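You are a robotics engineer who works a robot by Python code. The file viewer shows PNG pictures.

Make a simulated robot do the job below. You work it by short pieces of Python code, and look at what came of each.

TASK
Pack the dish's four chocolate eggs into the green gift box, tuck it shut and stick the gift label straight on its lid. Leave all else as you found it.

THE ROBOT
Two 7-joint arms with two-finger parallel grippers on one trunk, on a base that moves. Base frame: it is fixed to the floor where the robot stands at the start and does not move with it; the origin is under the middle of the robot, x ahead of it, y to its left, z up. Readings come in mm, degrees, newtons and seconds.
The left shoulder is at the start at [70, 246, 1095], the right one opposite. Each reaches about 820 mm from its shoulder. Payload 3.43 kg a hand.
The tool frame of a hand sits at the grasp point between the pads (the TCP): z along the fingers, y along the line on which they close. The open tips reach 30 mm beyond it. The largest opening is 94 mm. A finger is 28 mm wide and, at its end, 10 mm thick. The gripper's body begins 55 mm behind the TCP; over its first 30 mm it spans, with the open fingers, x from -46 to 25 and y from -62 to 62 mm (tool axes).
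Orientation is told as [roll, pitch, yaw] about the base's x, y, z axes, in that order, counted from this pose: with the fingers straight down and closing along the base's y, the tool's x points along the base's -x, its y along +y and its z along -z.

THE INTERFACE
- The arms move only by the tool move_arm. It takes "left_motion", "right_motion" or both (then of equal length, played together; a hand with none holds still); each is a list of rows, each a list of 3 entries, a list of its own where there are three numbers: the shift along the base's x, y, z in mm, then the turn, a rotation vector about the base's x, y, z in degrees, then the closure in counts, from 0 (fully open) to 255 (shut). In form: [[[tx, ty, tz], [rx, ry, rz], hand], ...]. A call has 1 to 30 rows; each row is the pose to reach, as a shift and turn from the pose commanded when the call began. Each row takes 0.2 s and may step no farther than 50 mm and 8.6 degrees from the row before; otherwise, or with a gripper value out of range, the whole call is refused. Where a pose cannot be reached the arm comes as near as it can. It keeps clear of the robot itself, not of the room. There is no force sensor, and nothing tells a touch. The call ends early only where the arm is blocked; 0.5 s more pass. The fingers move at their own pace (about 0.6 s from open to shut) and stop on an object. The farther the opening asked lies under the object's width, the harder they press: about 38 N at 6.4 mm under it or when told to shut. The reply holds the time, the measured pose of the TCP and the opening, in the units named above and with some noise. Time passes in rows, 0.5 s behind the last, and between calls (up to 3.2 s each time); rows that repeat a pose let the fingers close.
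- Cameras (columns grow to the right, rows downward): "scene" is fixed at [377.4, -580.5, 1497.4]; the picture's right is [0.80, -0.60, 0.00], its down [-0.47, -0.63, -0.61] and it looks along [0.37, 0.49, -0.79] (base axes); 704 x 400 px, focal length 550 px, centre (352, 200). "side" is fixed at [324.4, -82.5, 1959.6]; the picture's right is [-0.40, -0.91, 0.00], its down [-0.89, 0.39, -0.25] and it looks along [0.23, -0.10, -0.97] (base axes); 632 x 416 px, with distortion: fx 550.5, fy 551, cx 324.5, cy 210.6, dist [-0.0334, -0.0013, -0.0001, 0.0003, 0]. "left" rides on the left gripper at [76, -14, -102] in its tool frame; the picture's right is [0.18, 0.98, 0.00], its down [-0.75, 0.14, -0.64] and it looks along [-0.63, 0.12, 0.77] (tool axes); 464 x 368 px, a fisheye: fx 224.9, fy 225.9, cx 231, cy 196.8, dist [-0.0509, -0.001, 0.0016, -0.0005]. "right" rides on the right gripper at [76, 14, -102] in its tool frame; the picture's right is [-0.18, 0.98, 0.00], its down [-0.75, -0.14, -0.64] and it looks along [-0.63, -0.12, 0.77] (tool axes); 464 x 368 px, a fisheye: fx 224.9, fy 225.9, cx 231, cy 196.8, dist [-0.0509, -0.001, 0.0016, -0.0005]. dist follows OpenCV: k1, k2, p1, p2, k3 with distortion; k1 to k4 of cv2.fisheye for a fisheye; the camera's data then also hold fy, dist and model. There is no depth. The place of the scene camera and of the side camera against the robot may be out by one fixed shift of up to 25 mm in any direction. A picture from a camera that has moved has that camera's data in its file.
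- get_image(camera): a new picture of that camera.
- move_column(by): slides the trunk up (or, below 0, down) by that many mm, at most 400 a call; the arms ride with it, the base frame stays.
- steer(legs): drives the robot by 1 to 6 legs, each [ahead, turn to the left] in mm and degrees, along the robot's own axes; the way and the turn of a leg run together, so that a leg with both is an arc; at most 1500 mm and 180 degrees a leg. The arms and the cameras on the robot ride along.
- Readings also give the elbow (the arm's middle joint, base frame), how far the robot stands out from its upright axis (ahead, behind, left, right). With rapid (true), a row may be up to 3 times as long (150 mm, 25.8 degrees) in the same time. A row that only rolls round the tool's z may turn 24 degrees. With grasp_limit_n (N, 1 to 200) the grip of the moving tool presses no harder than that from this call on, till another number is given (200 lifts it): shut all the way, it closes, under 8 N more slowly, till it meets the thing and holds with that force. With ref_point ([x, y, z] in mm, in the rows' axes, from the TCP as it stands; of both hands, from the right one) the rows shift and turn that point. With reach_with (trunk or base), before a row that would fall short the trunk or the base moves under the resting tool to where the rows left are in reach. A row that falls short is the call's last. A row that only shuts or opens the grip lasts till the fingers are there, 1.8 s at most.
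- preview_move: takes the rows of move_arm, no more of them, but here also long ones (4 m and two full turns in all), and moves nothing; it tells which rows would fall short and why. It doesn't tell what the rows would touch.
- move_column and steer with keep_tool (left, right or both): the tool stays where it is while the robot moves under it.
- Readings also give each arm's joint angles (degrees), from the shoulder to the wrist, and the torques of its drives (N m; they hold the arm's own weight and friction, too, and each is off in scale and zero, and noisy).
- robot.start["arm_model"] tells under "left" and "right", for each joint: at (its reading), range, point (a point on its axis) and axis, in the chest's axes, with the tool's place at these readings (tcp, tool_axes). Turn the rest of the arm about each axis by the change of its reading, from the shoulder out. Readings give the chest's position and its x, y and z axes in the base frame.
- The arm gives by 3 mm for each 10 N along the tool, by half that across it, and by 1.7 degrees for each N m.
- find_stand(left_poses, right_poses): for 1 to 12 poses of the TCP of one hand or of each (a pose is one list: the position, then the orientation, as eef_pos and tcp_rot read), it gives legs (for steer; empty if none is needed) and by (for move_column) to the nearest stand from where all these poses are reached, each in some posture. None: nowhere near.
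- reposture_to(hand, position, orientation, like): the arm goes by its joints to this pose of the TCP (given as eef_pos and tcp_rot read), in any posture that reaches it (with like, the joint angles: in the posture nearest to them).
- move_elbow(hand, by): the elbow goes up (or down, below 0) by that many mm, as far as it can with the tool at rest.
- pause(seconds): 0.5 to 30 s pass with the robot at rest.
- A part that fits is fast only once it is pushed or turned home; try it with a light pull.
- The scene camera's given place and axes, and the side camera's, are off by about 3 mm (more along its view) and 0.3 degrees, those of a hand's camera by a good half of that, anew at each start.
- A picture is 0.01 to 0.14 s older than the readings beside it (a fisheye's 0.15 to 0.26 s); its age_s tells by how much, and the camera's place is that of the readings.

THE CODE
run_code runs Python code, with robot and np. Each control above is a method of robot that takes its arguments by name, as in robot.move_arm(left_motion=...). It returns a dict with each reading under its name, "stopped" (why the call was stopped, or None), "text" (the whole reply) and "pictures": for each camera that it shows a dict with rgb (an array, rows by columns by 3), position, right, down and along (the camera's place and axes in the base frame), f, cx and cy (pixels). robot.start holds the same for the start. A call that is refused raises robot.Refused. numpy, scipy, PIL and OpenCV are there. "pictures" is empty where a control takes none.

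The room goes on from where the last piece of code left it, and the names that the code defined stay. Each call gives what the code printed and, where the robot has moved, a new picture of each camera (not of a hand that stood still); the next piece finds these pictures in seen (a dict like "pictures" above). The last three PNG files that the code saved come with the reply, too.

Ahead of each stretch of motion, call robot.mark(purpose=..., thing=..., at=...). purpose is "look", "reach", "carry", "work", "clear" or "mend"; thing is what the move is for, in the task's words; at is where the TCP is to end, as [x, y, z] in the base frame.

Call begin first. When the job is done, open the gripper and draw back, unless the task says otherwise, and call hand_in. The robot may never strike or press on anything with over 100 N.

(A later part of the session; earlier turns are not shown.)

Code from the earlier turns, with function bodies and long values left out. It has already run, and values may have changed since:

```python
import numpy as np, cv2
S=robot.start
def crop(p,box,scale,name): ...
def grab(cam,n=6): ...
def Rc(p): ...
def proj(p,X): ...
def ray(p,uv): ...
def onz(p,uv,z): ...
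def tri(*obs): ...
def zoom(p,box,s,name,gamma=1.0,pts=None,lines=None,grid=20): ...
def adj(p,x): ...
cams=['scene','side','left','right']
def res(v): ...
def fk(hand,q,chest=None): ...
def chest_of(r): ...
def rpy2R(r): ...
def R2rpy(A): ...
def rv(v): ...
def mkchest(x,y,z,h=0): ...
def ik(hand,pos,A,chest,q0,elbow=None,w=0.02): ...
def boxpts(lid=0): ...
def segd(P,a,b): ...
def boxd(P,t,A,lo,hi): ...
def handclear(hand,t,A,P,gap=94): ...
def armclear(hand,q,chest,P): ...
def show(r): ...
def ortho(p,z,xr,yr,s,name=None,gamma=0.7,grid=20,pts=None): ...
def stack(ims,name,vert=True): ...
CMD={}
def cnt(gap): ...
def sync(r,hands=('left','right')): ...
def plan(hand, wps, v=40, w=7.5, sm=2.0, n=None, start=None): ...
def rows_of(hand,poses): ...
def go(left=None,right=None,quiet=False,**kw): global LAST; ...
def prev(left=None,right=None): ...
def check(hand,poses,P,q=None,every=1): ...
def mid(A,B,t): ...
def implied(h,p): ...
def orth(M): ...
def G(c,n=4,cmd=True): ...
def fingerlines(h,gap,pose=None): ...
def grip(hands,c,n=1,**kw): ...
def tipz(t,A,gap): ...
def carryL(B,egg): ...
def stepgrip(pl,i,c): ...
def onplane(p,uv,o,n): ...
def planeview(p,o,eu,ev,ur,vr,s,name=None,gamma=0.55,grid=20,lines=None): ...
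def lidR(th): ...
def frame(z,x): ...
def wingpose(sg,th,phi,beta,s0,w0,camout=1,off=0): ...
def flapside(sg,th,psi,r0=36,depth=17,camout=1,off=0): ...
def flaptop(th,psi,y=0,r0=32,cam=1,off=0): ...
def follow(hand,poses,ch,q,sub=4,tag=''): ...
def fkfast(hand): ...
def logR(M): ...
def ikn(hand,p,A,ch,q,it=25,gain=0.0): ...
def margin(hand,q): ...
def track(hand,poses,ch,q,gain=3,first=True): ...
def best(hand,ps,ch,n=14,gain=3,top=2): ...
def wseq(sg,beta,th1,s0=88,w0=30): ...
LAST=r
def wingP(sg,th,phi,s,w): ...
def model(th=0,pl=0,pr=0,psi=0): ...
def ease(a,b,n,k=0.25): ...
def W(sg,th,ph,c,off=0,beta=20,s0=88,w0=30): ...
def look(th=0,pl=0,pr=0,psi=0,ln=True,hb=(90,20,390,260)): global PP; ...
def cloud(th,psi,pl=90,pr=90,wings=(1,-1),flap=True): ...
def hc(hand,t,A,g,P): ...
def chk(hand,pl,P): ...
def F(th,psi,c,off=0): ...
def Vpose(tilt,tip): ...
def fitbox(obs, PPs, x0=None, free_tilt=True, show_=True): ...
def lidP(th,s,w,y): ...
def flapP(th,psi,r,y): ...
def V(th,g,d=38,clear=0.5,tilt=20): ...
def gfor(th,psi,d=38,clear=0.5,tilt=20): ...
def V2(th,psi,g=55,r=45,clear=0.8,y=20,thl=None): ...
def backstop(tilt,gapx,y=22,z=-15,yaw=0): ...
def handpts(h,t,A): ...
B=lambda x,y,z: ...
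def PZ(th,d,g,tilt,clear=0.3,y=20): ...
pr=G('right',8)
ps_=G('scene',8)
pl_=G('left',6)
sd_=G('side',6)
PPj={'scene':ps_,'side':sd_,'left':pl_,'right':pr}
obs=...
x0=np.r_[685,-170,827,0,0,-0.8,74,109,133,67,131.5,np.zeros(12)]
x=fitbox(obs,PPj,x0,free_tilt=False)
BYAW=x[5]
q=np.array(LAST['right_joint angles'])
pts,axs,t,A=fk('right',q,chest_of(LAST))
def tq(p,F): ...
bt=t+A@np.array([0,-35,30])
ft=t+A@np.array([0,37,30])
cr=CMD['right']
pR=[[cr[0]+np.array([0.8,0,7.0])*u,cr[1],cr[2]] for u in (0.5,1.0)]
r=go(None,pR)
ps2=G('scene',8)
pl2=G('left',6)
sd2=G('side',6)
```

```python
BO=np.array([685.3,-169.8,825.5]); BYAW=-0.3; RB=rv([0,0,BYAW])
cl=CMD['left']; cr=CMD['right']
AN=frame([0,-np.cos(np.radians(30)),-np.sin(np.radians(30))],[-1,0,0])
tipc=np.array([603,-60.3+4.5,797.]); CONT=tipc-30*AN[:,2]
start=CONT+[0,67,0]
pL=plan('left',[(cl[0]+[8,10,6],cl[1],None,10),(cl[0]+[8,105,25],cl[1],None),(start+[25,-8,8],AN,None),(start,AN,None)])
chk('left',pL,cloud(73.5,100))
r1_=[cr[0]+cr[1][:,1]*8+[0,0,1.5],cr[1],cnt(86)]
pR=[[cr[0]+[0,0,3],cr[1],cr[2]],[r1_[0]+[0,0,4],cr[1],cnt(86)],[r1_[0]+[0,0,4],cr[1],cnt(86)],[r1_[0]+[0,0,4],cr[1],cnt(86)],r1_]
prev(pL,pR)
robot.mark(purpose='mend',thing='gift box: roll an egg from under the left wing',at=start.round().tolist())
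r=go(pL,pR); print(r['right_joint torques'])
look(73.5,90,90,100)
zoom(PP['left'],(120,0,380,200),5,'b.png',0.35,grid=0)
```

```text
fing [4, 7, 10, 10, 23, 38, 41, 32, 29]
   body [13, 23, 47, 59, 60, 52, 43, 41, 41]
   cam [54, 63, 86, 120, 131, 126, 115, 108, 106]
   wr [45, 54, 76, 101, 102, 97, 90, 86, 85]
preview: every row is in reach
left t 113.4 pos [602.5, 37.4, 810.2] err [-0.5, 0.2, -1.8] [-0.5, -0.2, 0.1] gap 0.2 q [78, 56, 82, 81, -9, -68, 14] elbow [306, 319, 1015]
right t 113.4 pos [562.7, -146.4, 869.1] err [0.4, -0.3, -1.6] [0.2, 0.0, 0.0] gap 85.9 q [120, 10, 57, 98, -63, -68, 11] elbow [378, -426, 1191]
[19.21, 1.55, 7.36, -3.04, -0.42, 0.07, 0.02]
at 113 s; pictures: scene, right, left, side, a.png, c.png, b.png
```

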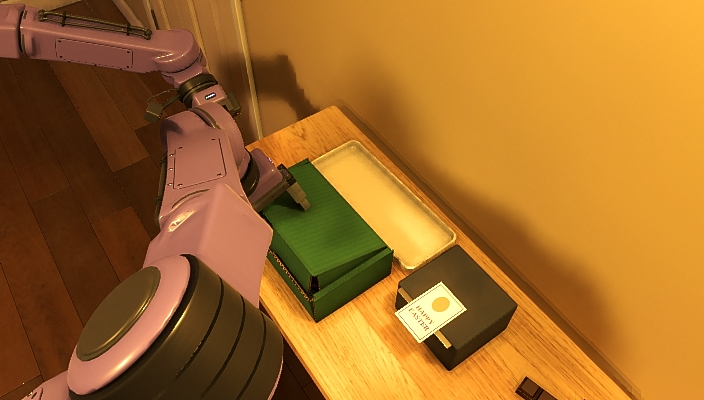

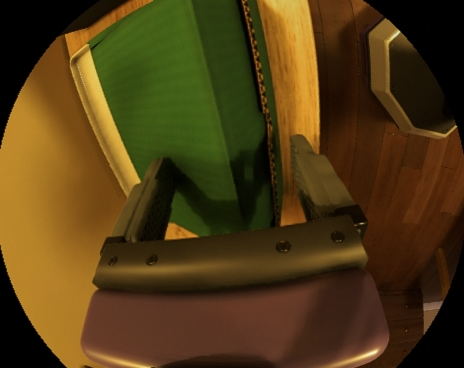

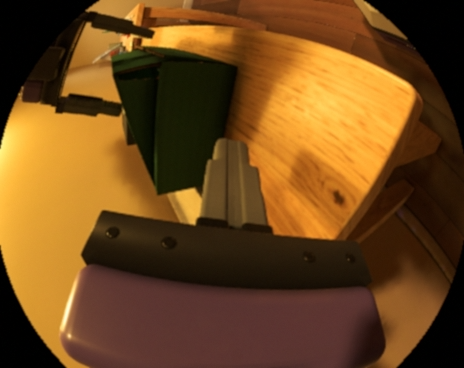

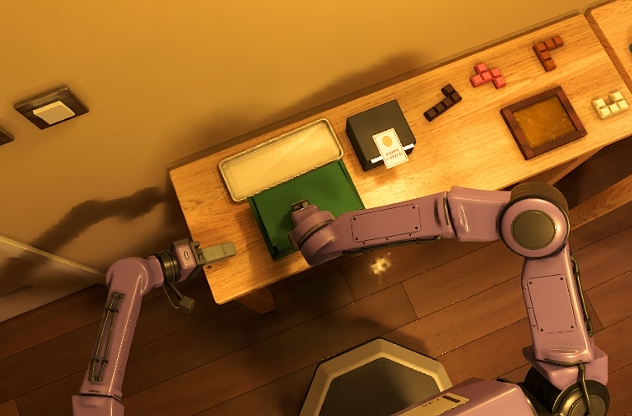

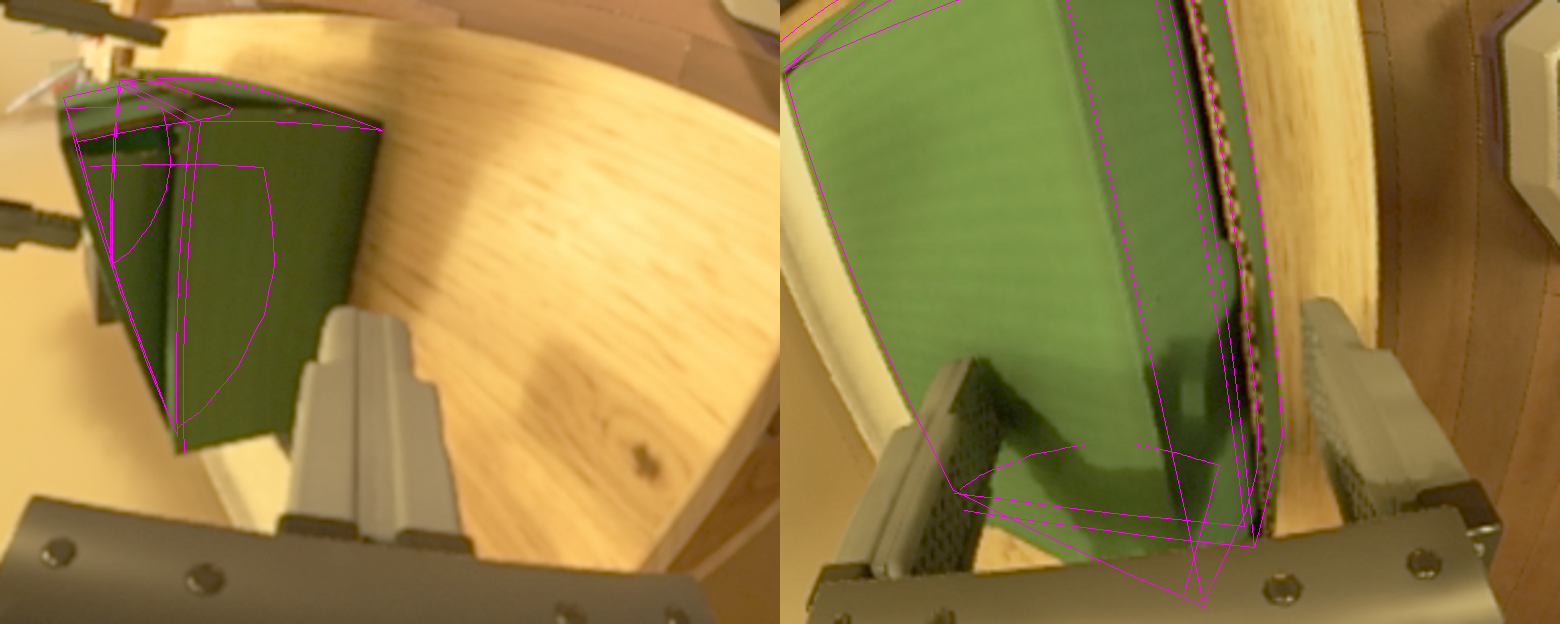

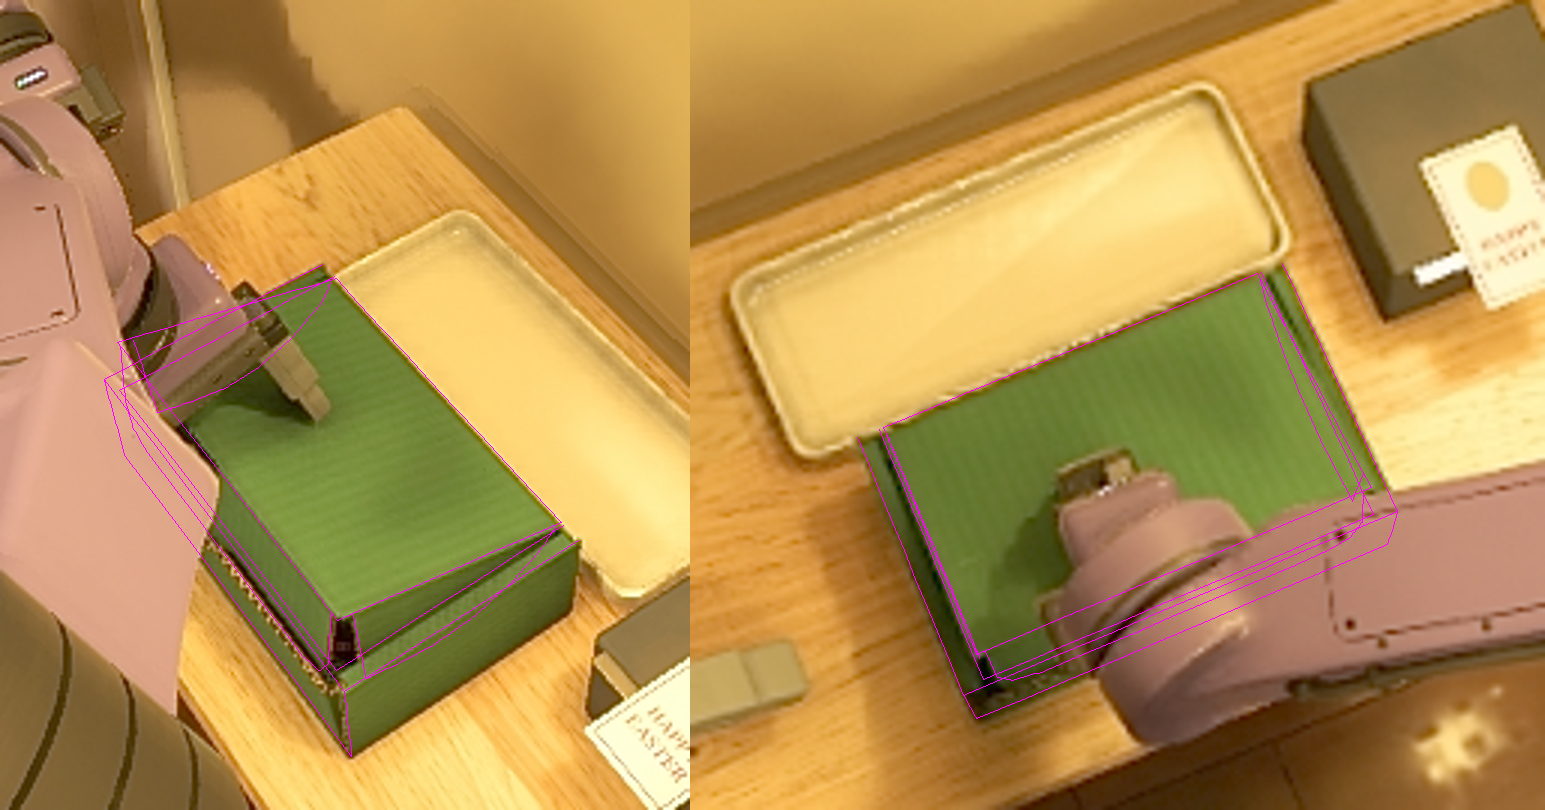

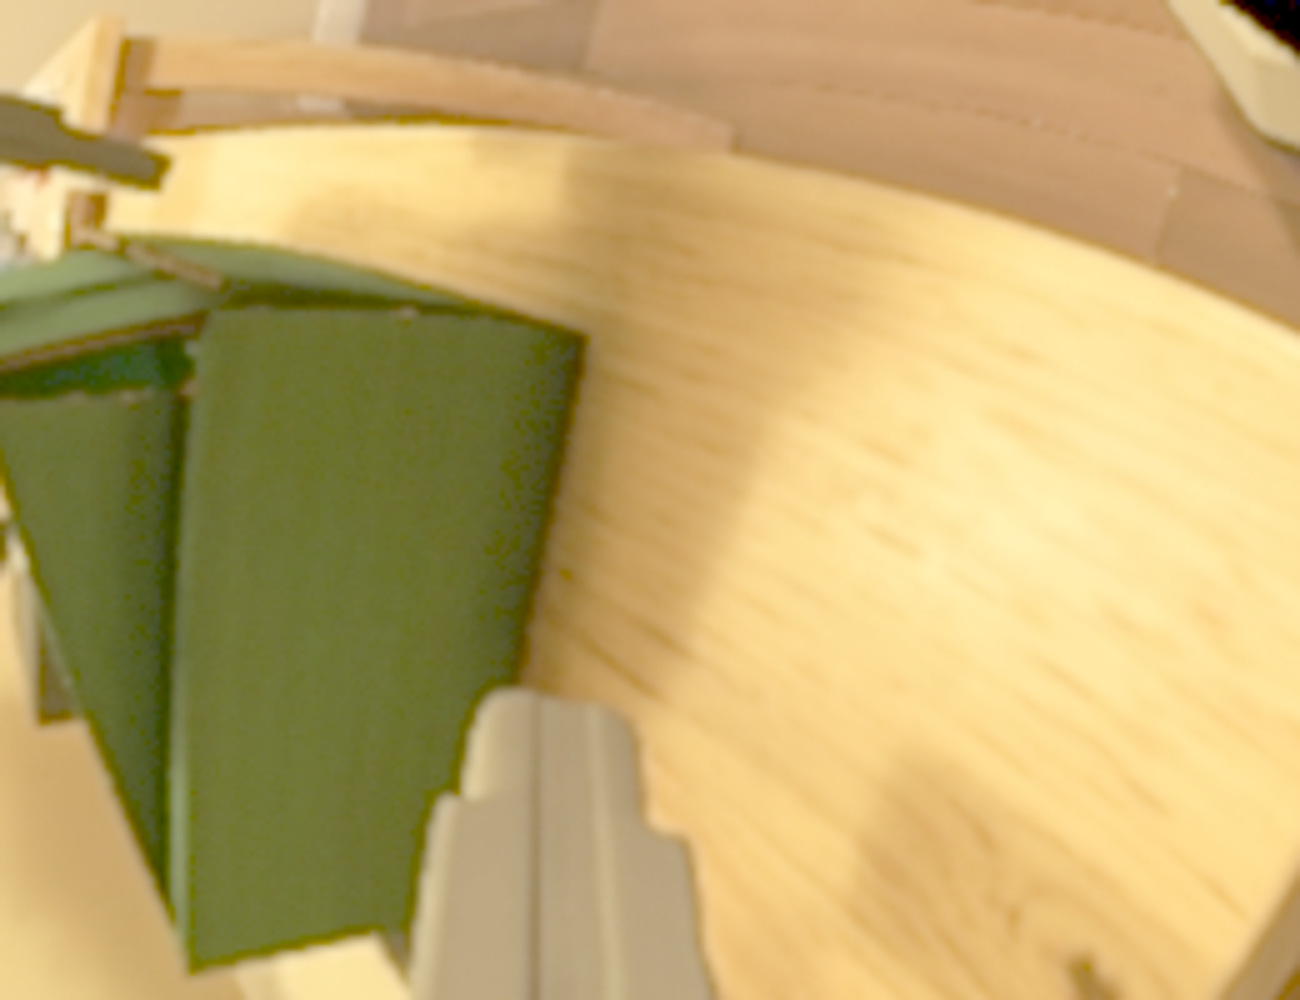

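```python
look(73.5,90,90,90,ln=False,hb=(40,0,440,330))
```

```text
at 113 s; pictures: c.png
```

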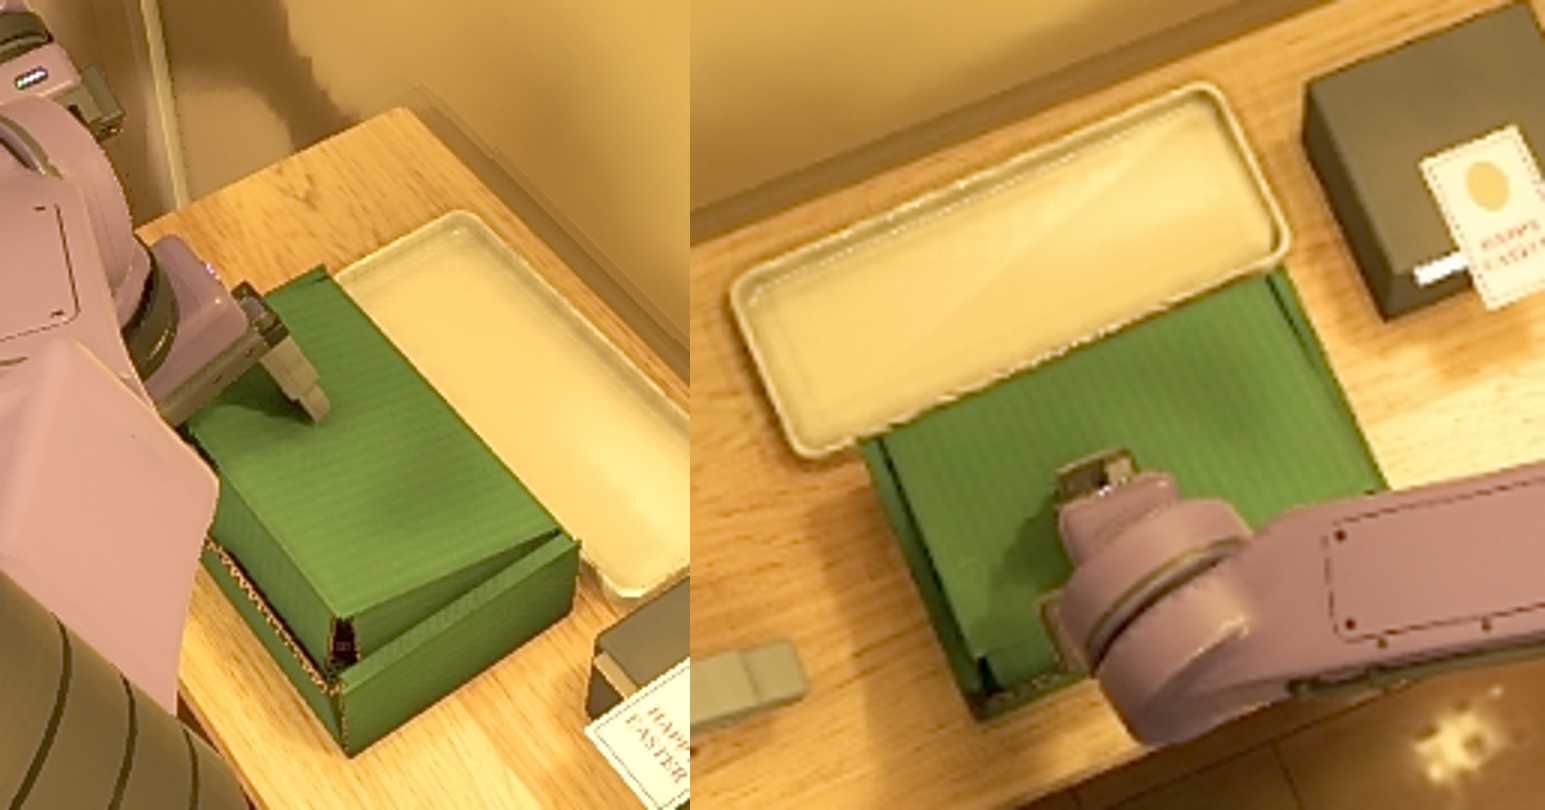

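View a.png

```text
The path a.png is not an absolute path, it should start with `/`. Maybe you meant /a.png?
```

```python
import os; print(os.getcwd())
stack([zoom(PP[h],(40,0,440,330),2.0,None,0.5,grid=0) for h in ['left','right']],'b1.png',vert=False)
```

```text
/workdir/runs/start0
at 113 s; pictures: b1.png
```

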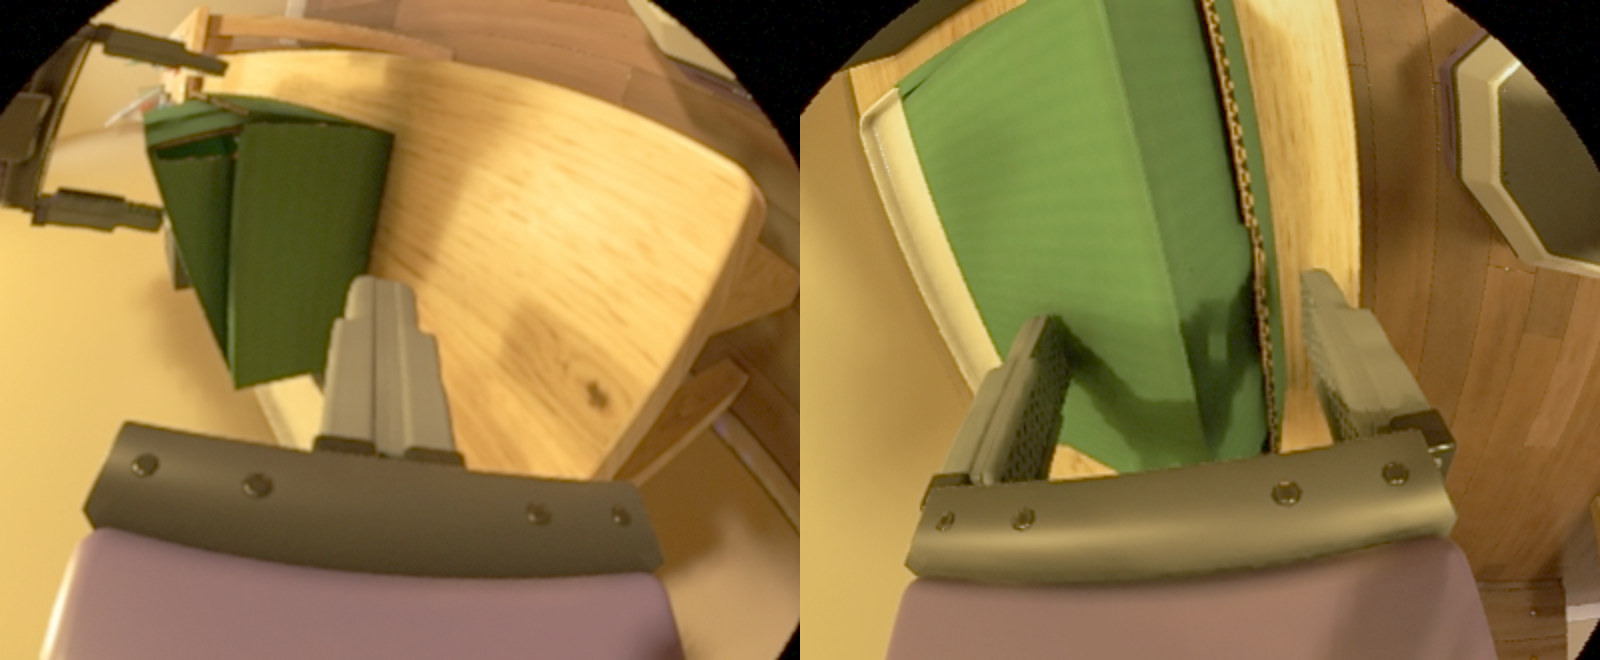

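```python
AN=CMD['left'][1].copy()
pl=[[CONT+[0,y,0],AN,255.] for y in (17,-32,8,22,22,22)]
p0,A0,g0=CMD['right']
pr=[[p0+[0,0,z],A0,g0] for z in (0,0,0,0,-4.2,-8.5)]
# keep steps just under the limit
pl[0][0]=CONT+[0,17.2,0]
robot.mark(purpose='mend',thing='green gift box',at=pl[-1][0].tolist())
r=go(pl,pr)
print(r['right_joint torques'], r['left_joint torques'])
look(77,90,90,90,ln=False,hb=(40,0,440,330))
stack([zoom(PP[h],(40,0,440,330),2.0,None,0.5,grid=0) for h in ['left','right']],'b1.png',vert=False)
```

```text
left t 115.1 pos [602.3, -6.4, 810.2] err [-0.7, 1.4, -1.8] [-0.5, -0.2, -0.0] gap 0.2 q [78, 52, 82, 83, -12, -62, 15] elbow [320, 305, 1010]
right t 115.1 pos [561.8, -146.2, 865.9] err [-0.5, -0.1, 3.7] [0.3, -0.5, 0.3] gap 86.0 q [120, 10, 57, 98, -64, -68, 12] elbow [380, -425, 1189]
[16.4, 1.42, 5.14, -2.3, -0.21, 0.13, 0.04] [19.86, 0.44, 5.52, -0.71, 0.84, 0.11, 0.01]
at 115 s; pictures: scene, right, left, side, c.png, b1.png
```

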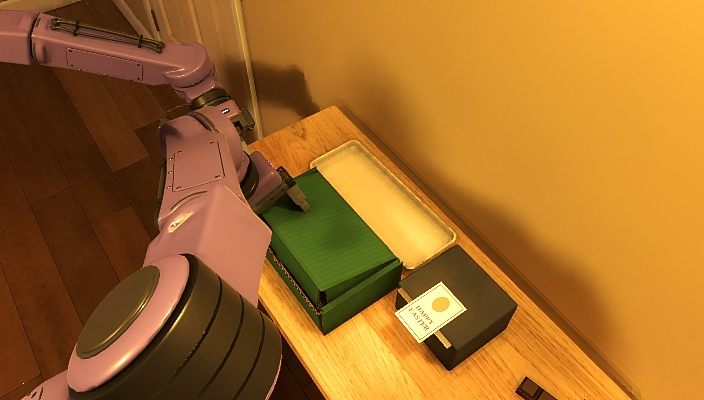

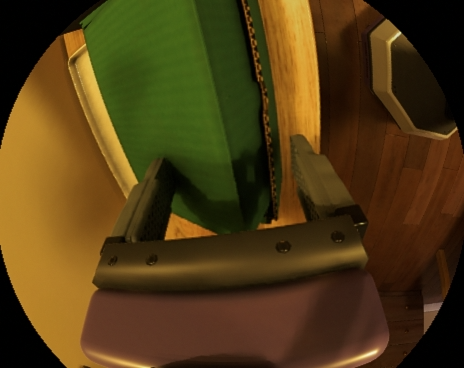

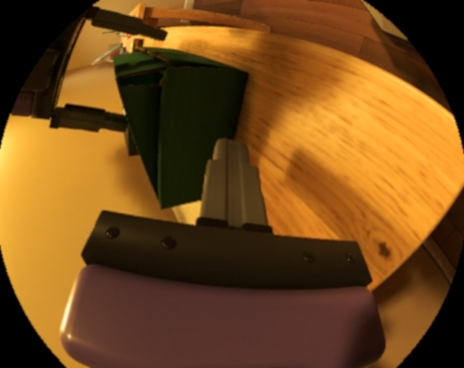

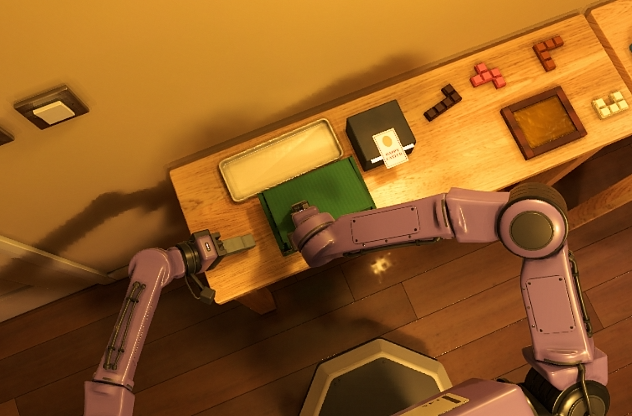

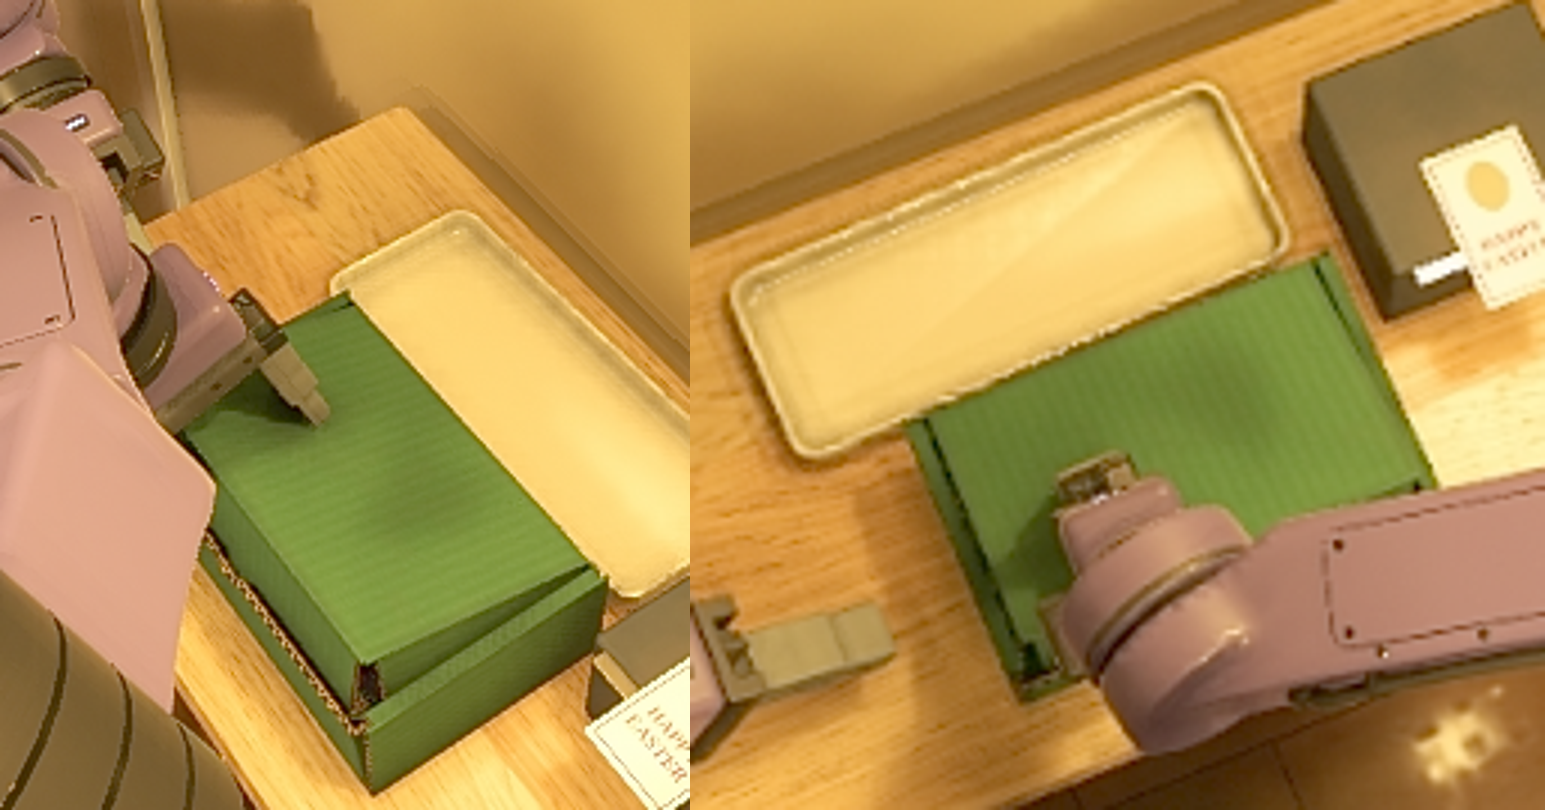

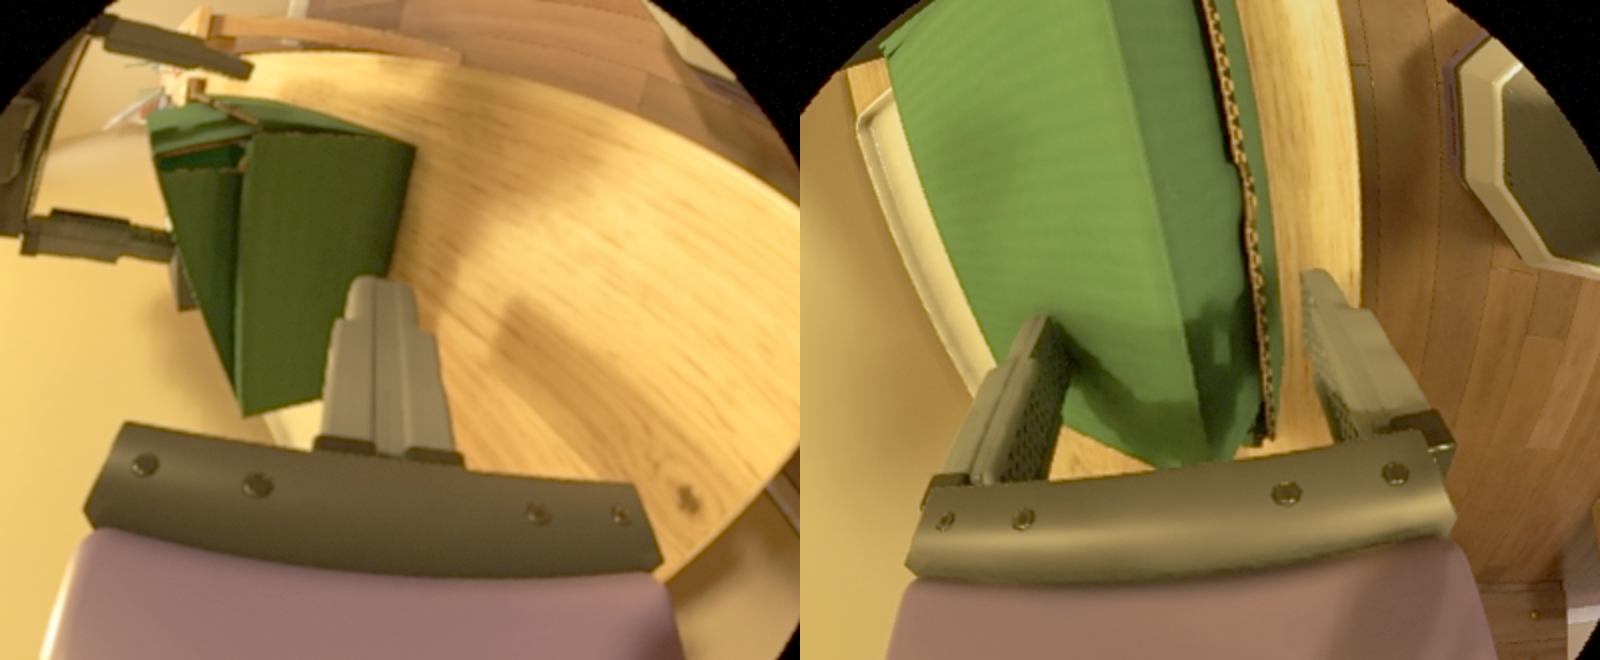

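```python
for i in range(3):
    r=robot.get_image(camera='right')
    print({k:v for k,v in r.items() if k in ('time_s','right_eef_pos','right_tcp_rot','right_joint torques')})
print(r.keys())
PP={c:G(c,4) for c in cams}
zoom(PP['scene'],(250,150,420,345),6,'b1.png',0.6,grid=10)
zoom(PP['left'],(95,20,265,225),6,'b2.png',0.5,grid=10)
zoom(PP['side'],(245,140,390,270),8,'b3.png',0.6,grid=10)
```

```text
{}
{}
{}
dict_keys(['stopped', 'text', 'taken', 'pictures'])
at 115 s; pictures: b1.png, b2.png, b3.png
```

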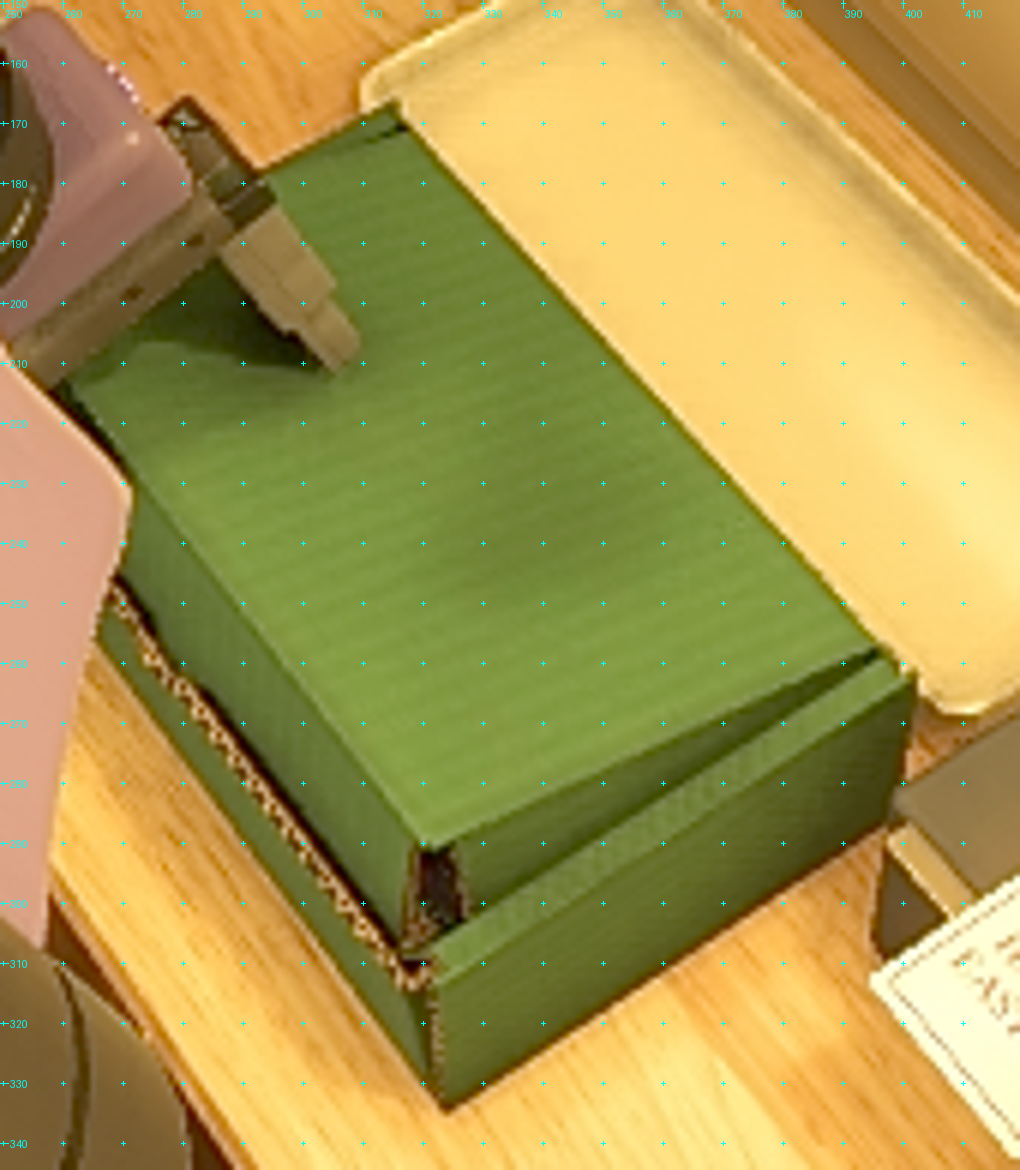

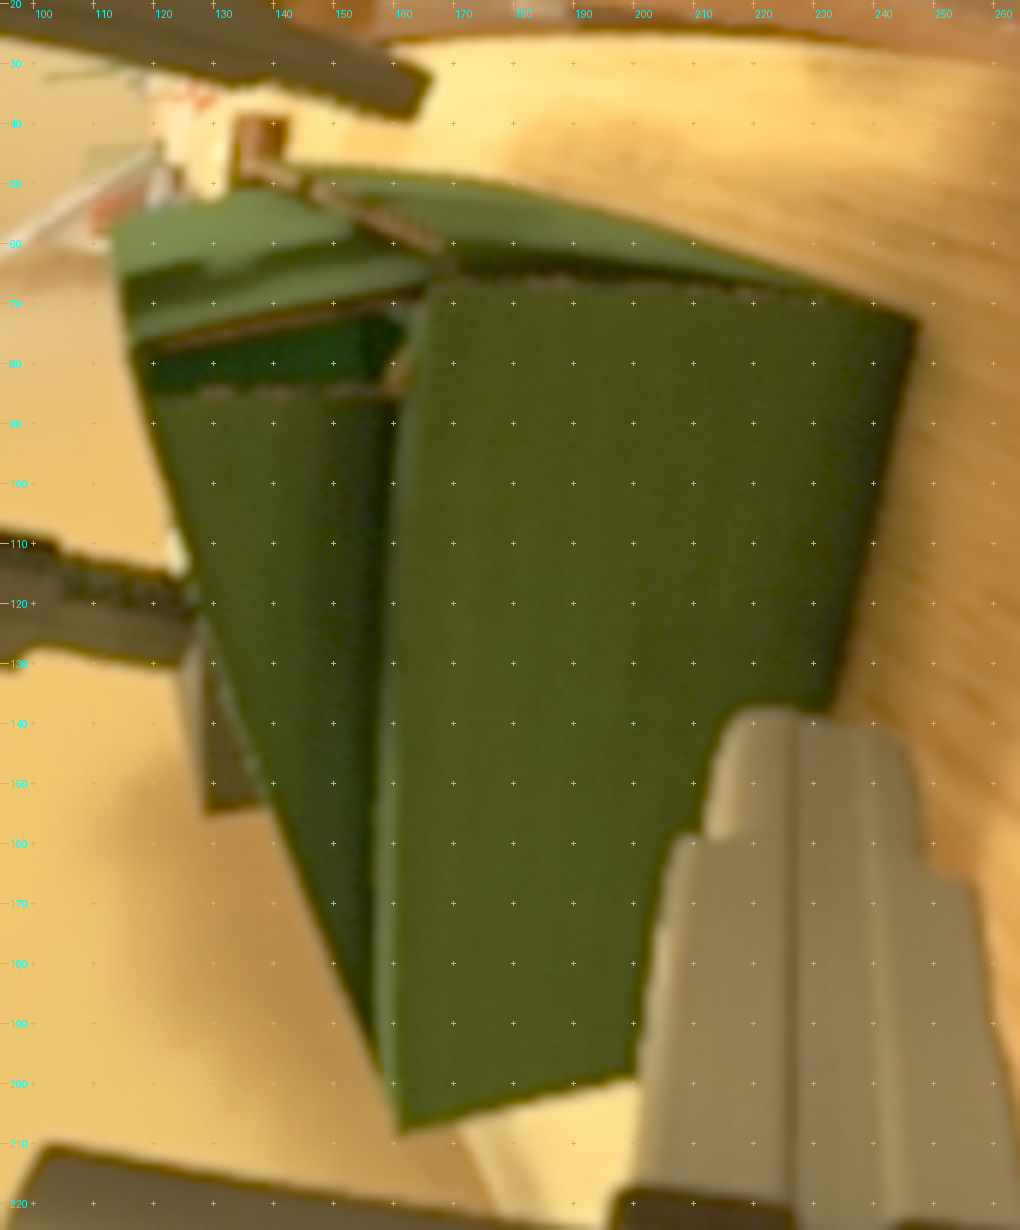

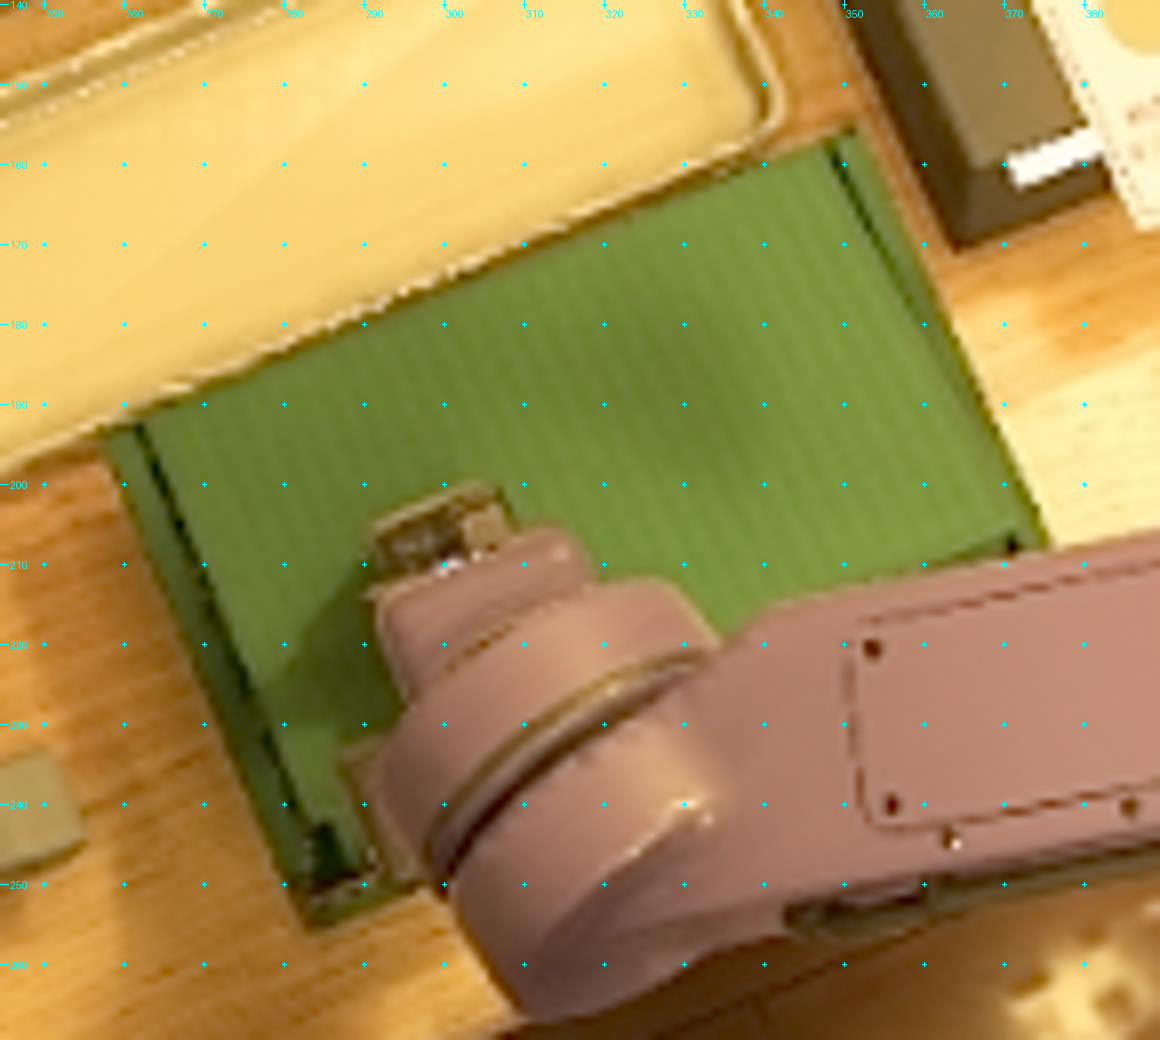

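```python
obs={'scene':{'BLt':(315.5,166.3),'BRt':(402,261.5),'FRt':(321.7,312.5),'FRb':(324,334.3),'lidR':(319.7,290.7)},
     'side':{'BLt':(256.3,193.2),'BRt':(351.6,155.4),'FLt':(279.8,252.5),'lidR':(371.3,206)},
     'left':{'BLt':(161.3,208.3),'FLt':(166,66.5),'FLb':(247.6,72.6),'lidL':(116.3,77.8)}}
x=fitbox(obs,PP,np.r_[685.3,-195,825.5,0,0,-.3,75,109,133,66,132,np.zeros(12)],free_tilt=False)
r=robot.pause(seconds=0.5)
print({k:v for k,v in r.items() if k in ('time_s','right_eef_pos','right_tcp_rot','right_joint torques')}, CMD['right'][0])
```

```text
hinge [ 682.8 -192.1  826.2] rot [ 0.   0.  -0.7] theta 75.1 dims [109.3 133.   67.7 130.8] cams [ 0.5 -0.2 -4.9  0.2 -0.   0.1 -0.   0.  -0.   0.   0.  -0. ] cost 10.5
{'FLt': [551.3, -81.1, 826.2], 'FLb': [551.3, -81.1, 758.5], 'FRt': [548.5, -299.7, 826.2], 'FRb': [548.5, -299.7, 758.5], 'BLt': [685.8, -82.9, 826.2], 'BLb': [685.8, -82.9, 758.5], 'BRt': [682.9, -301.4, 826.2], 'BRb': [682.9, -301.4, 758.5], 'lidL': [558.1, -93.5, 861.3], 'lidR': [555.6, -287.5, 861.3]}
{'time_s': 115.7, 'right_eef_pos': [561.4, -145.4, 863.6], 'right_tcp_rot': [-19.3, -0.2, 89.5], 'right_joint torques': [15.62, 1.41, 5.42, -1.5, 0.1, 0.03, 0.04]} [ 562.30658768 -146.14292512  862.2383247 ]
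at 116 s; pictures: scene, side
```

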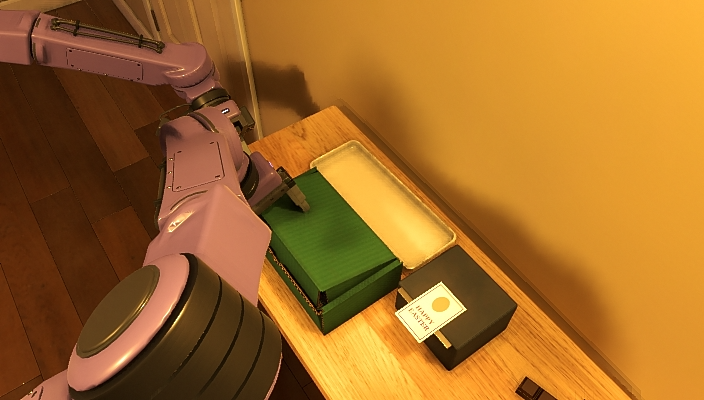

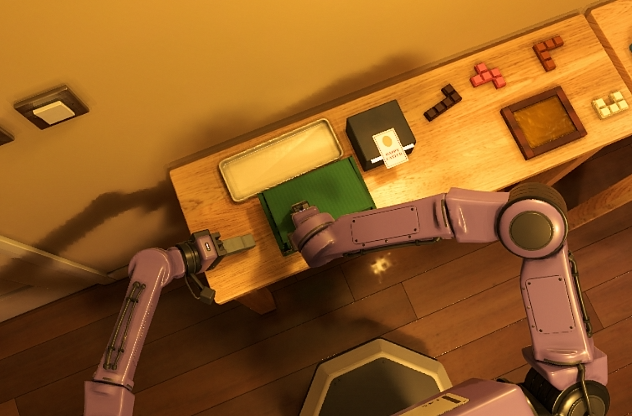

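```python
BO=np.array([683.0,-192.1,825.7]); BYAW=-0.7; RB=rv([0,0,BYAW])
p0,A0,g0=CMD['right']
robot.mark(purpose='work',thing='lid of the green gift box',at=(p0+[0,0,-20]).tolist())
r=go(None,[[p0+[0,0,z],A0,g0] for z in (-1.5,-3,-4,-4,-4)])
print(r['right_joint torques'])
PP={c:G(c,3) for c in ['scene','left']}
stack([zoom(PP['scene'],(250,150,420,345),5,None,0.6,grid=10),zoom(PP['left'],(95,25,265,220),5,None,0.5,grid=10)],'b1.png',vert=False)
```

```text
right t 116.7 pos [562.8, -145.9, 859.9] err [0.5, 0.2, 1.7] [-0.1, -0.4, 0.1] gap 86.0 q [120, 10, 56, 98, -64, -67, 12] elbow [379, -424, 1185]
[16.38, 1.37, 6.03, -2.24, -0.15, 0.13, 0.02]
at 117 s; pictures: scene, right, side, b1.png
```

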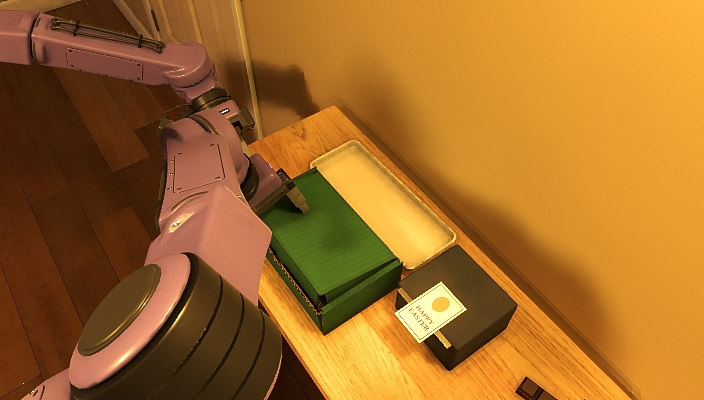

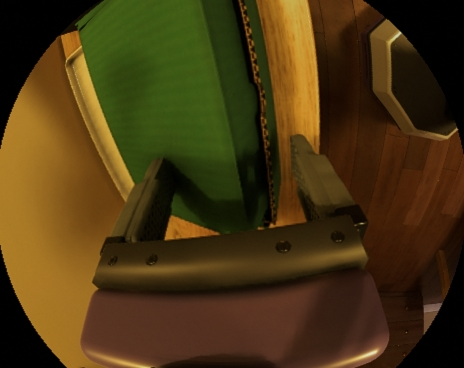

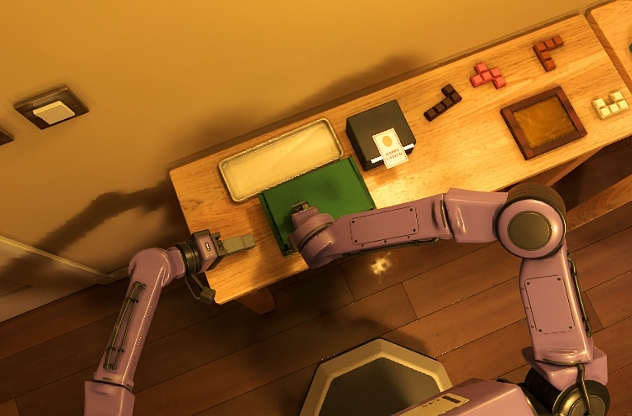

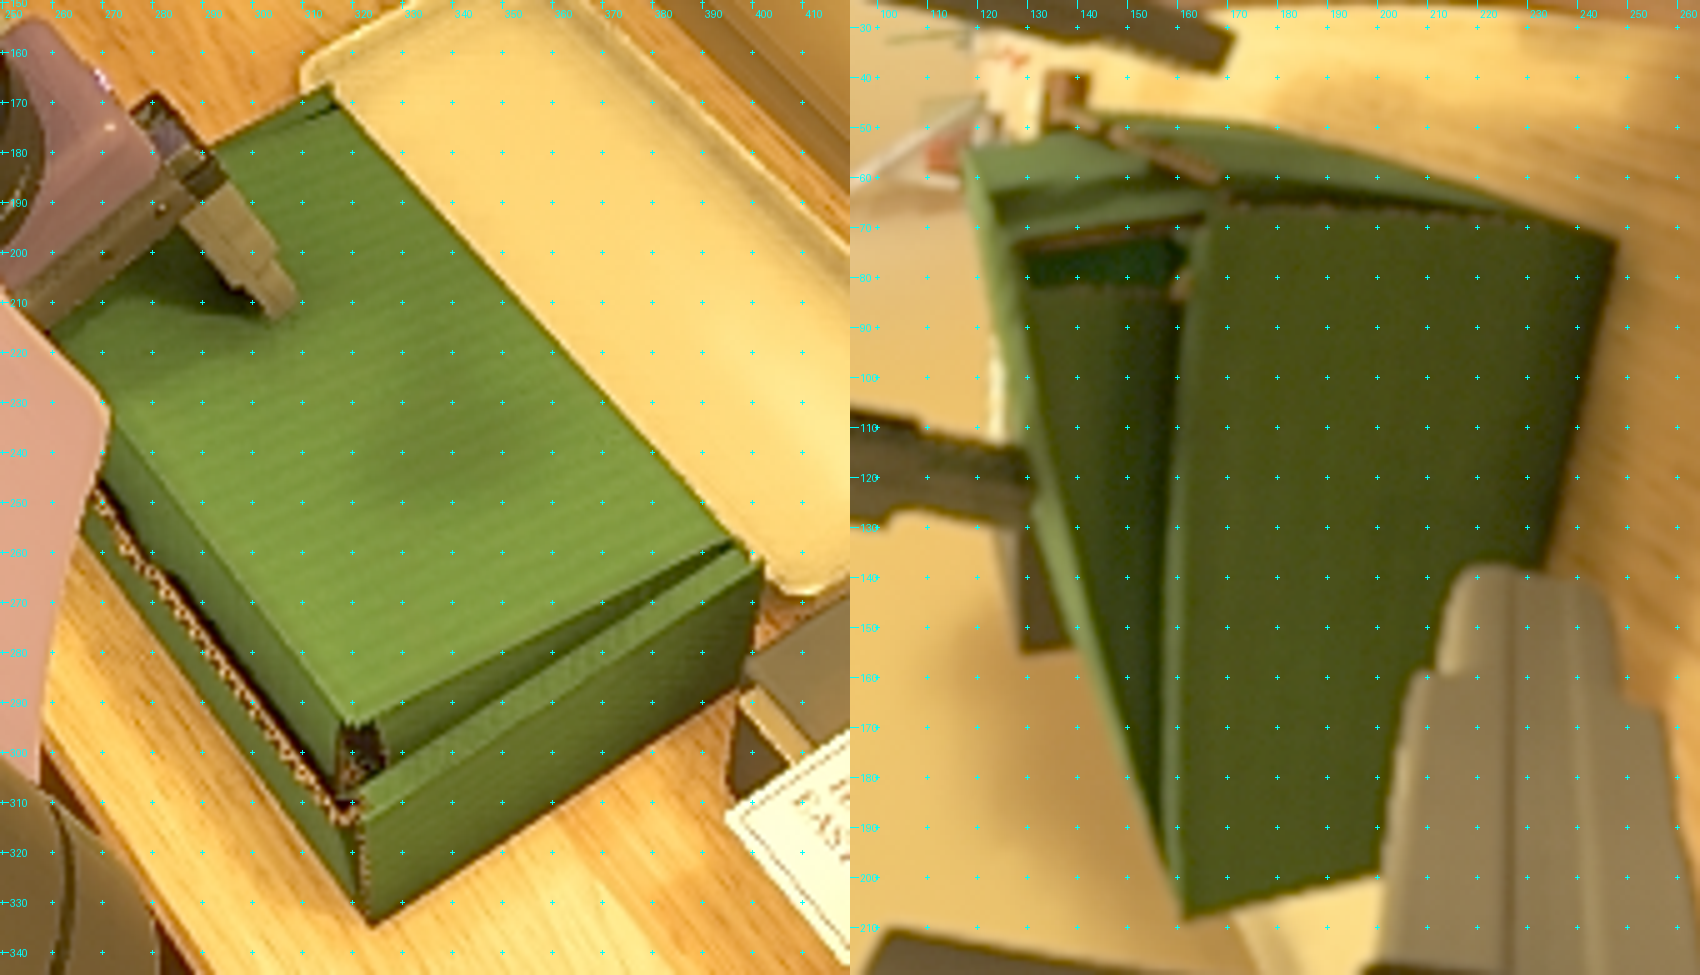

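```python
for th in (78,80,82,85,88,90): print(th, proj(PP['left'],lidP(th,131,-1.5,97)).round(1), proj(PP['scene'],lidP(th,131,-1.5,-97)).round(1), lidP(th,72/np.sin(np.radians(th)),-1.5,46).round(1))
p0,A0,g0=CMD['right']
r=go(None,[[p0+[0,0,z],A0,g0] for z in (-2,-4,-6,-7,-7)])
print(r['right_joint torques'])
PP={c:G(c,3) for c in ['scene','left']}
stack([zoom(PP['scene'],(250,150,420,345),5,None,0.6,grid=10),zoom(PP['left'],(95,25,265,220),5,None,0.5,grid=10)],'b1.png',vert=False)
```

```text
78 [[132.5  74.4]] [[318.8 293.8]] [ 611.9 -145.2  842.5]
80 [[138.4  72.8]] [[318.4 295.9]] [ 611.8 -145.2  839.9]
82 [[144.4  71.4]] [[318.  297.9]] [ 611.8 -145.2  837.3]
85 [[153.4  69.8]] [[317.7 300.7]] [ 611.7 -145.2  833.5]
88 [[162.2  68.8]] [[317.7 303.3]] [ 611.6 -145.2  829.7]
90 [[168.   68.6]] [[317.7 305. ]] [ 611.6 -145.2  827.2]
right t 118.4 pos [562.6, -146.2, 853.7] err [0.3, -0.1, 2.5] [-0.0, -0.4, 0.1] gap 86.3 q [119, 9, 56, 98, -65, -66, 12] elbow [381, -420, 1185]
[16.67, 1.42, 5.89, -1.69, -0.12, 0.22, 0.02]
at 119 s; pictures: scene, right, side, b1.png
```

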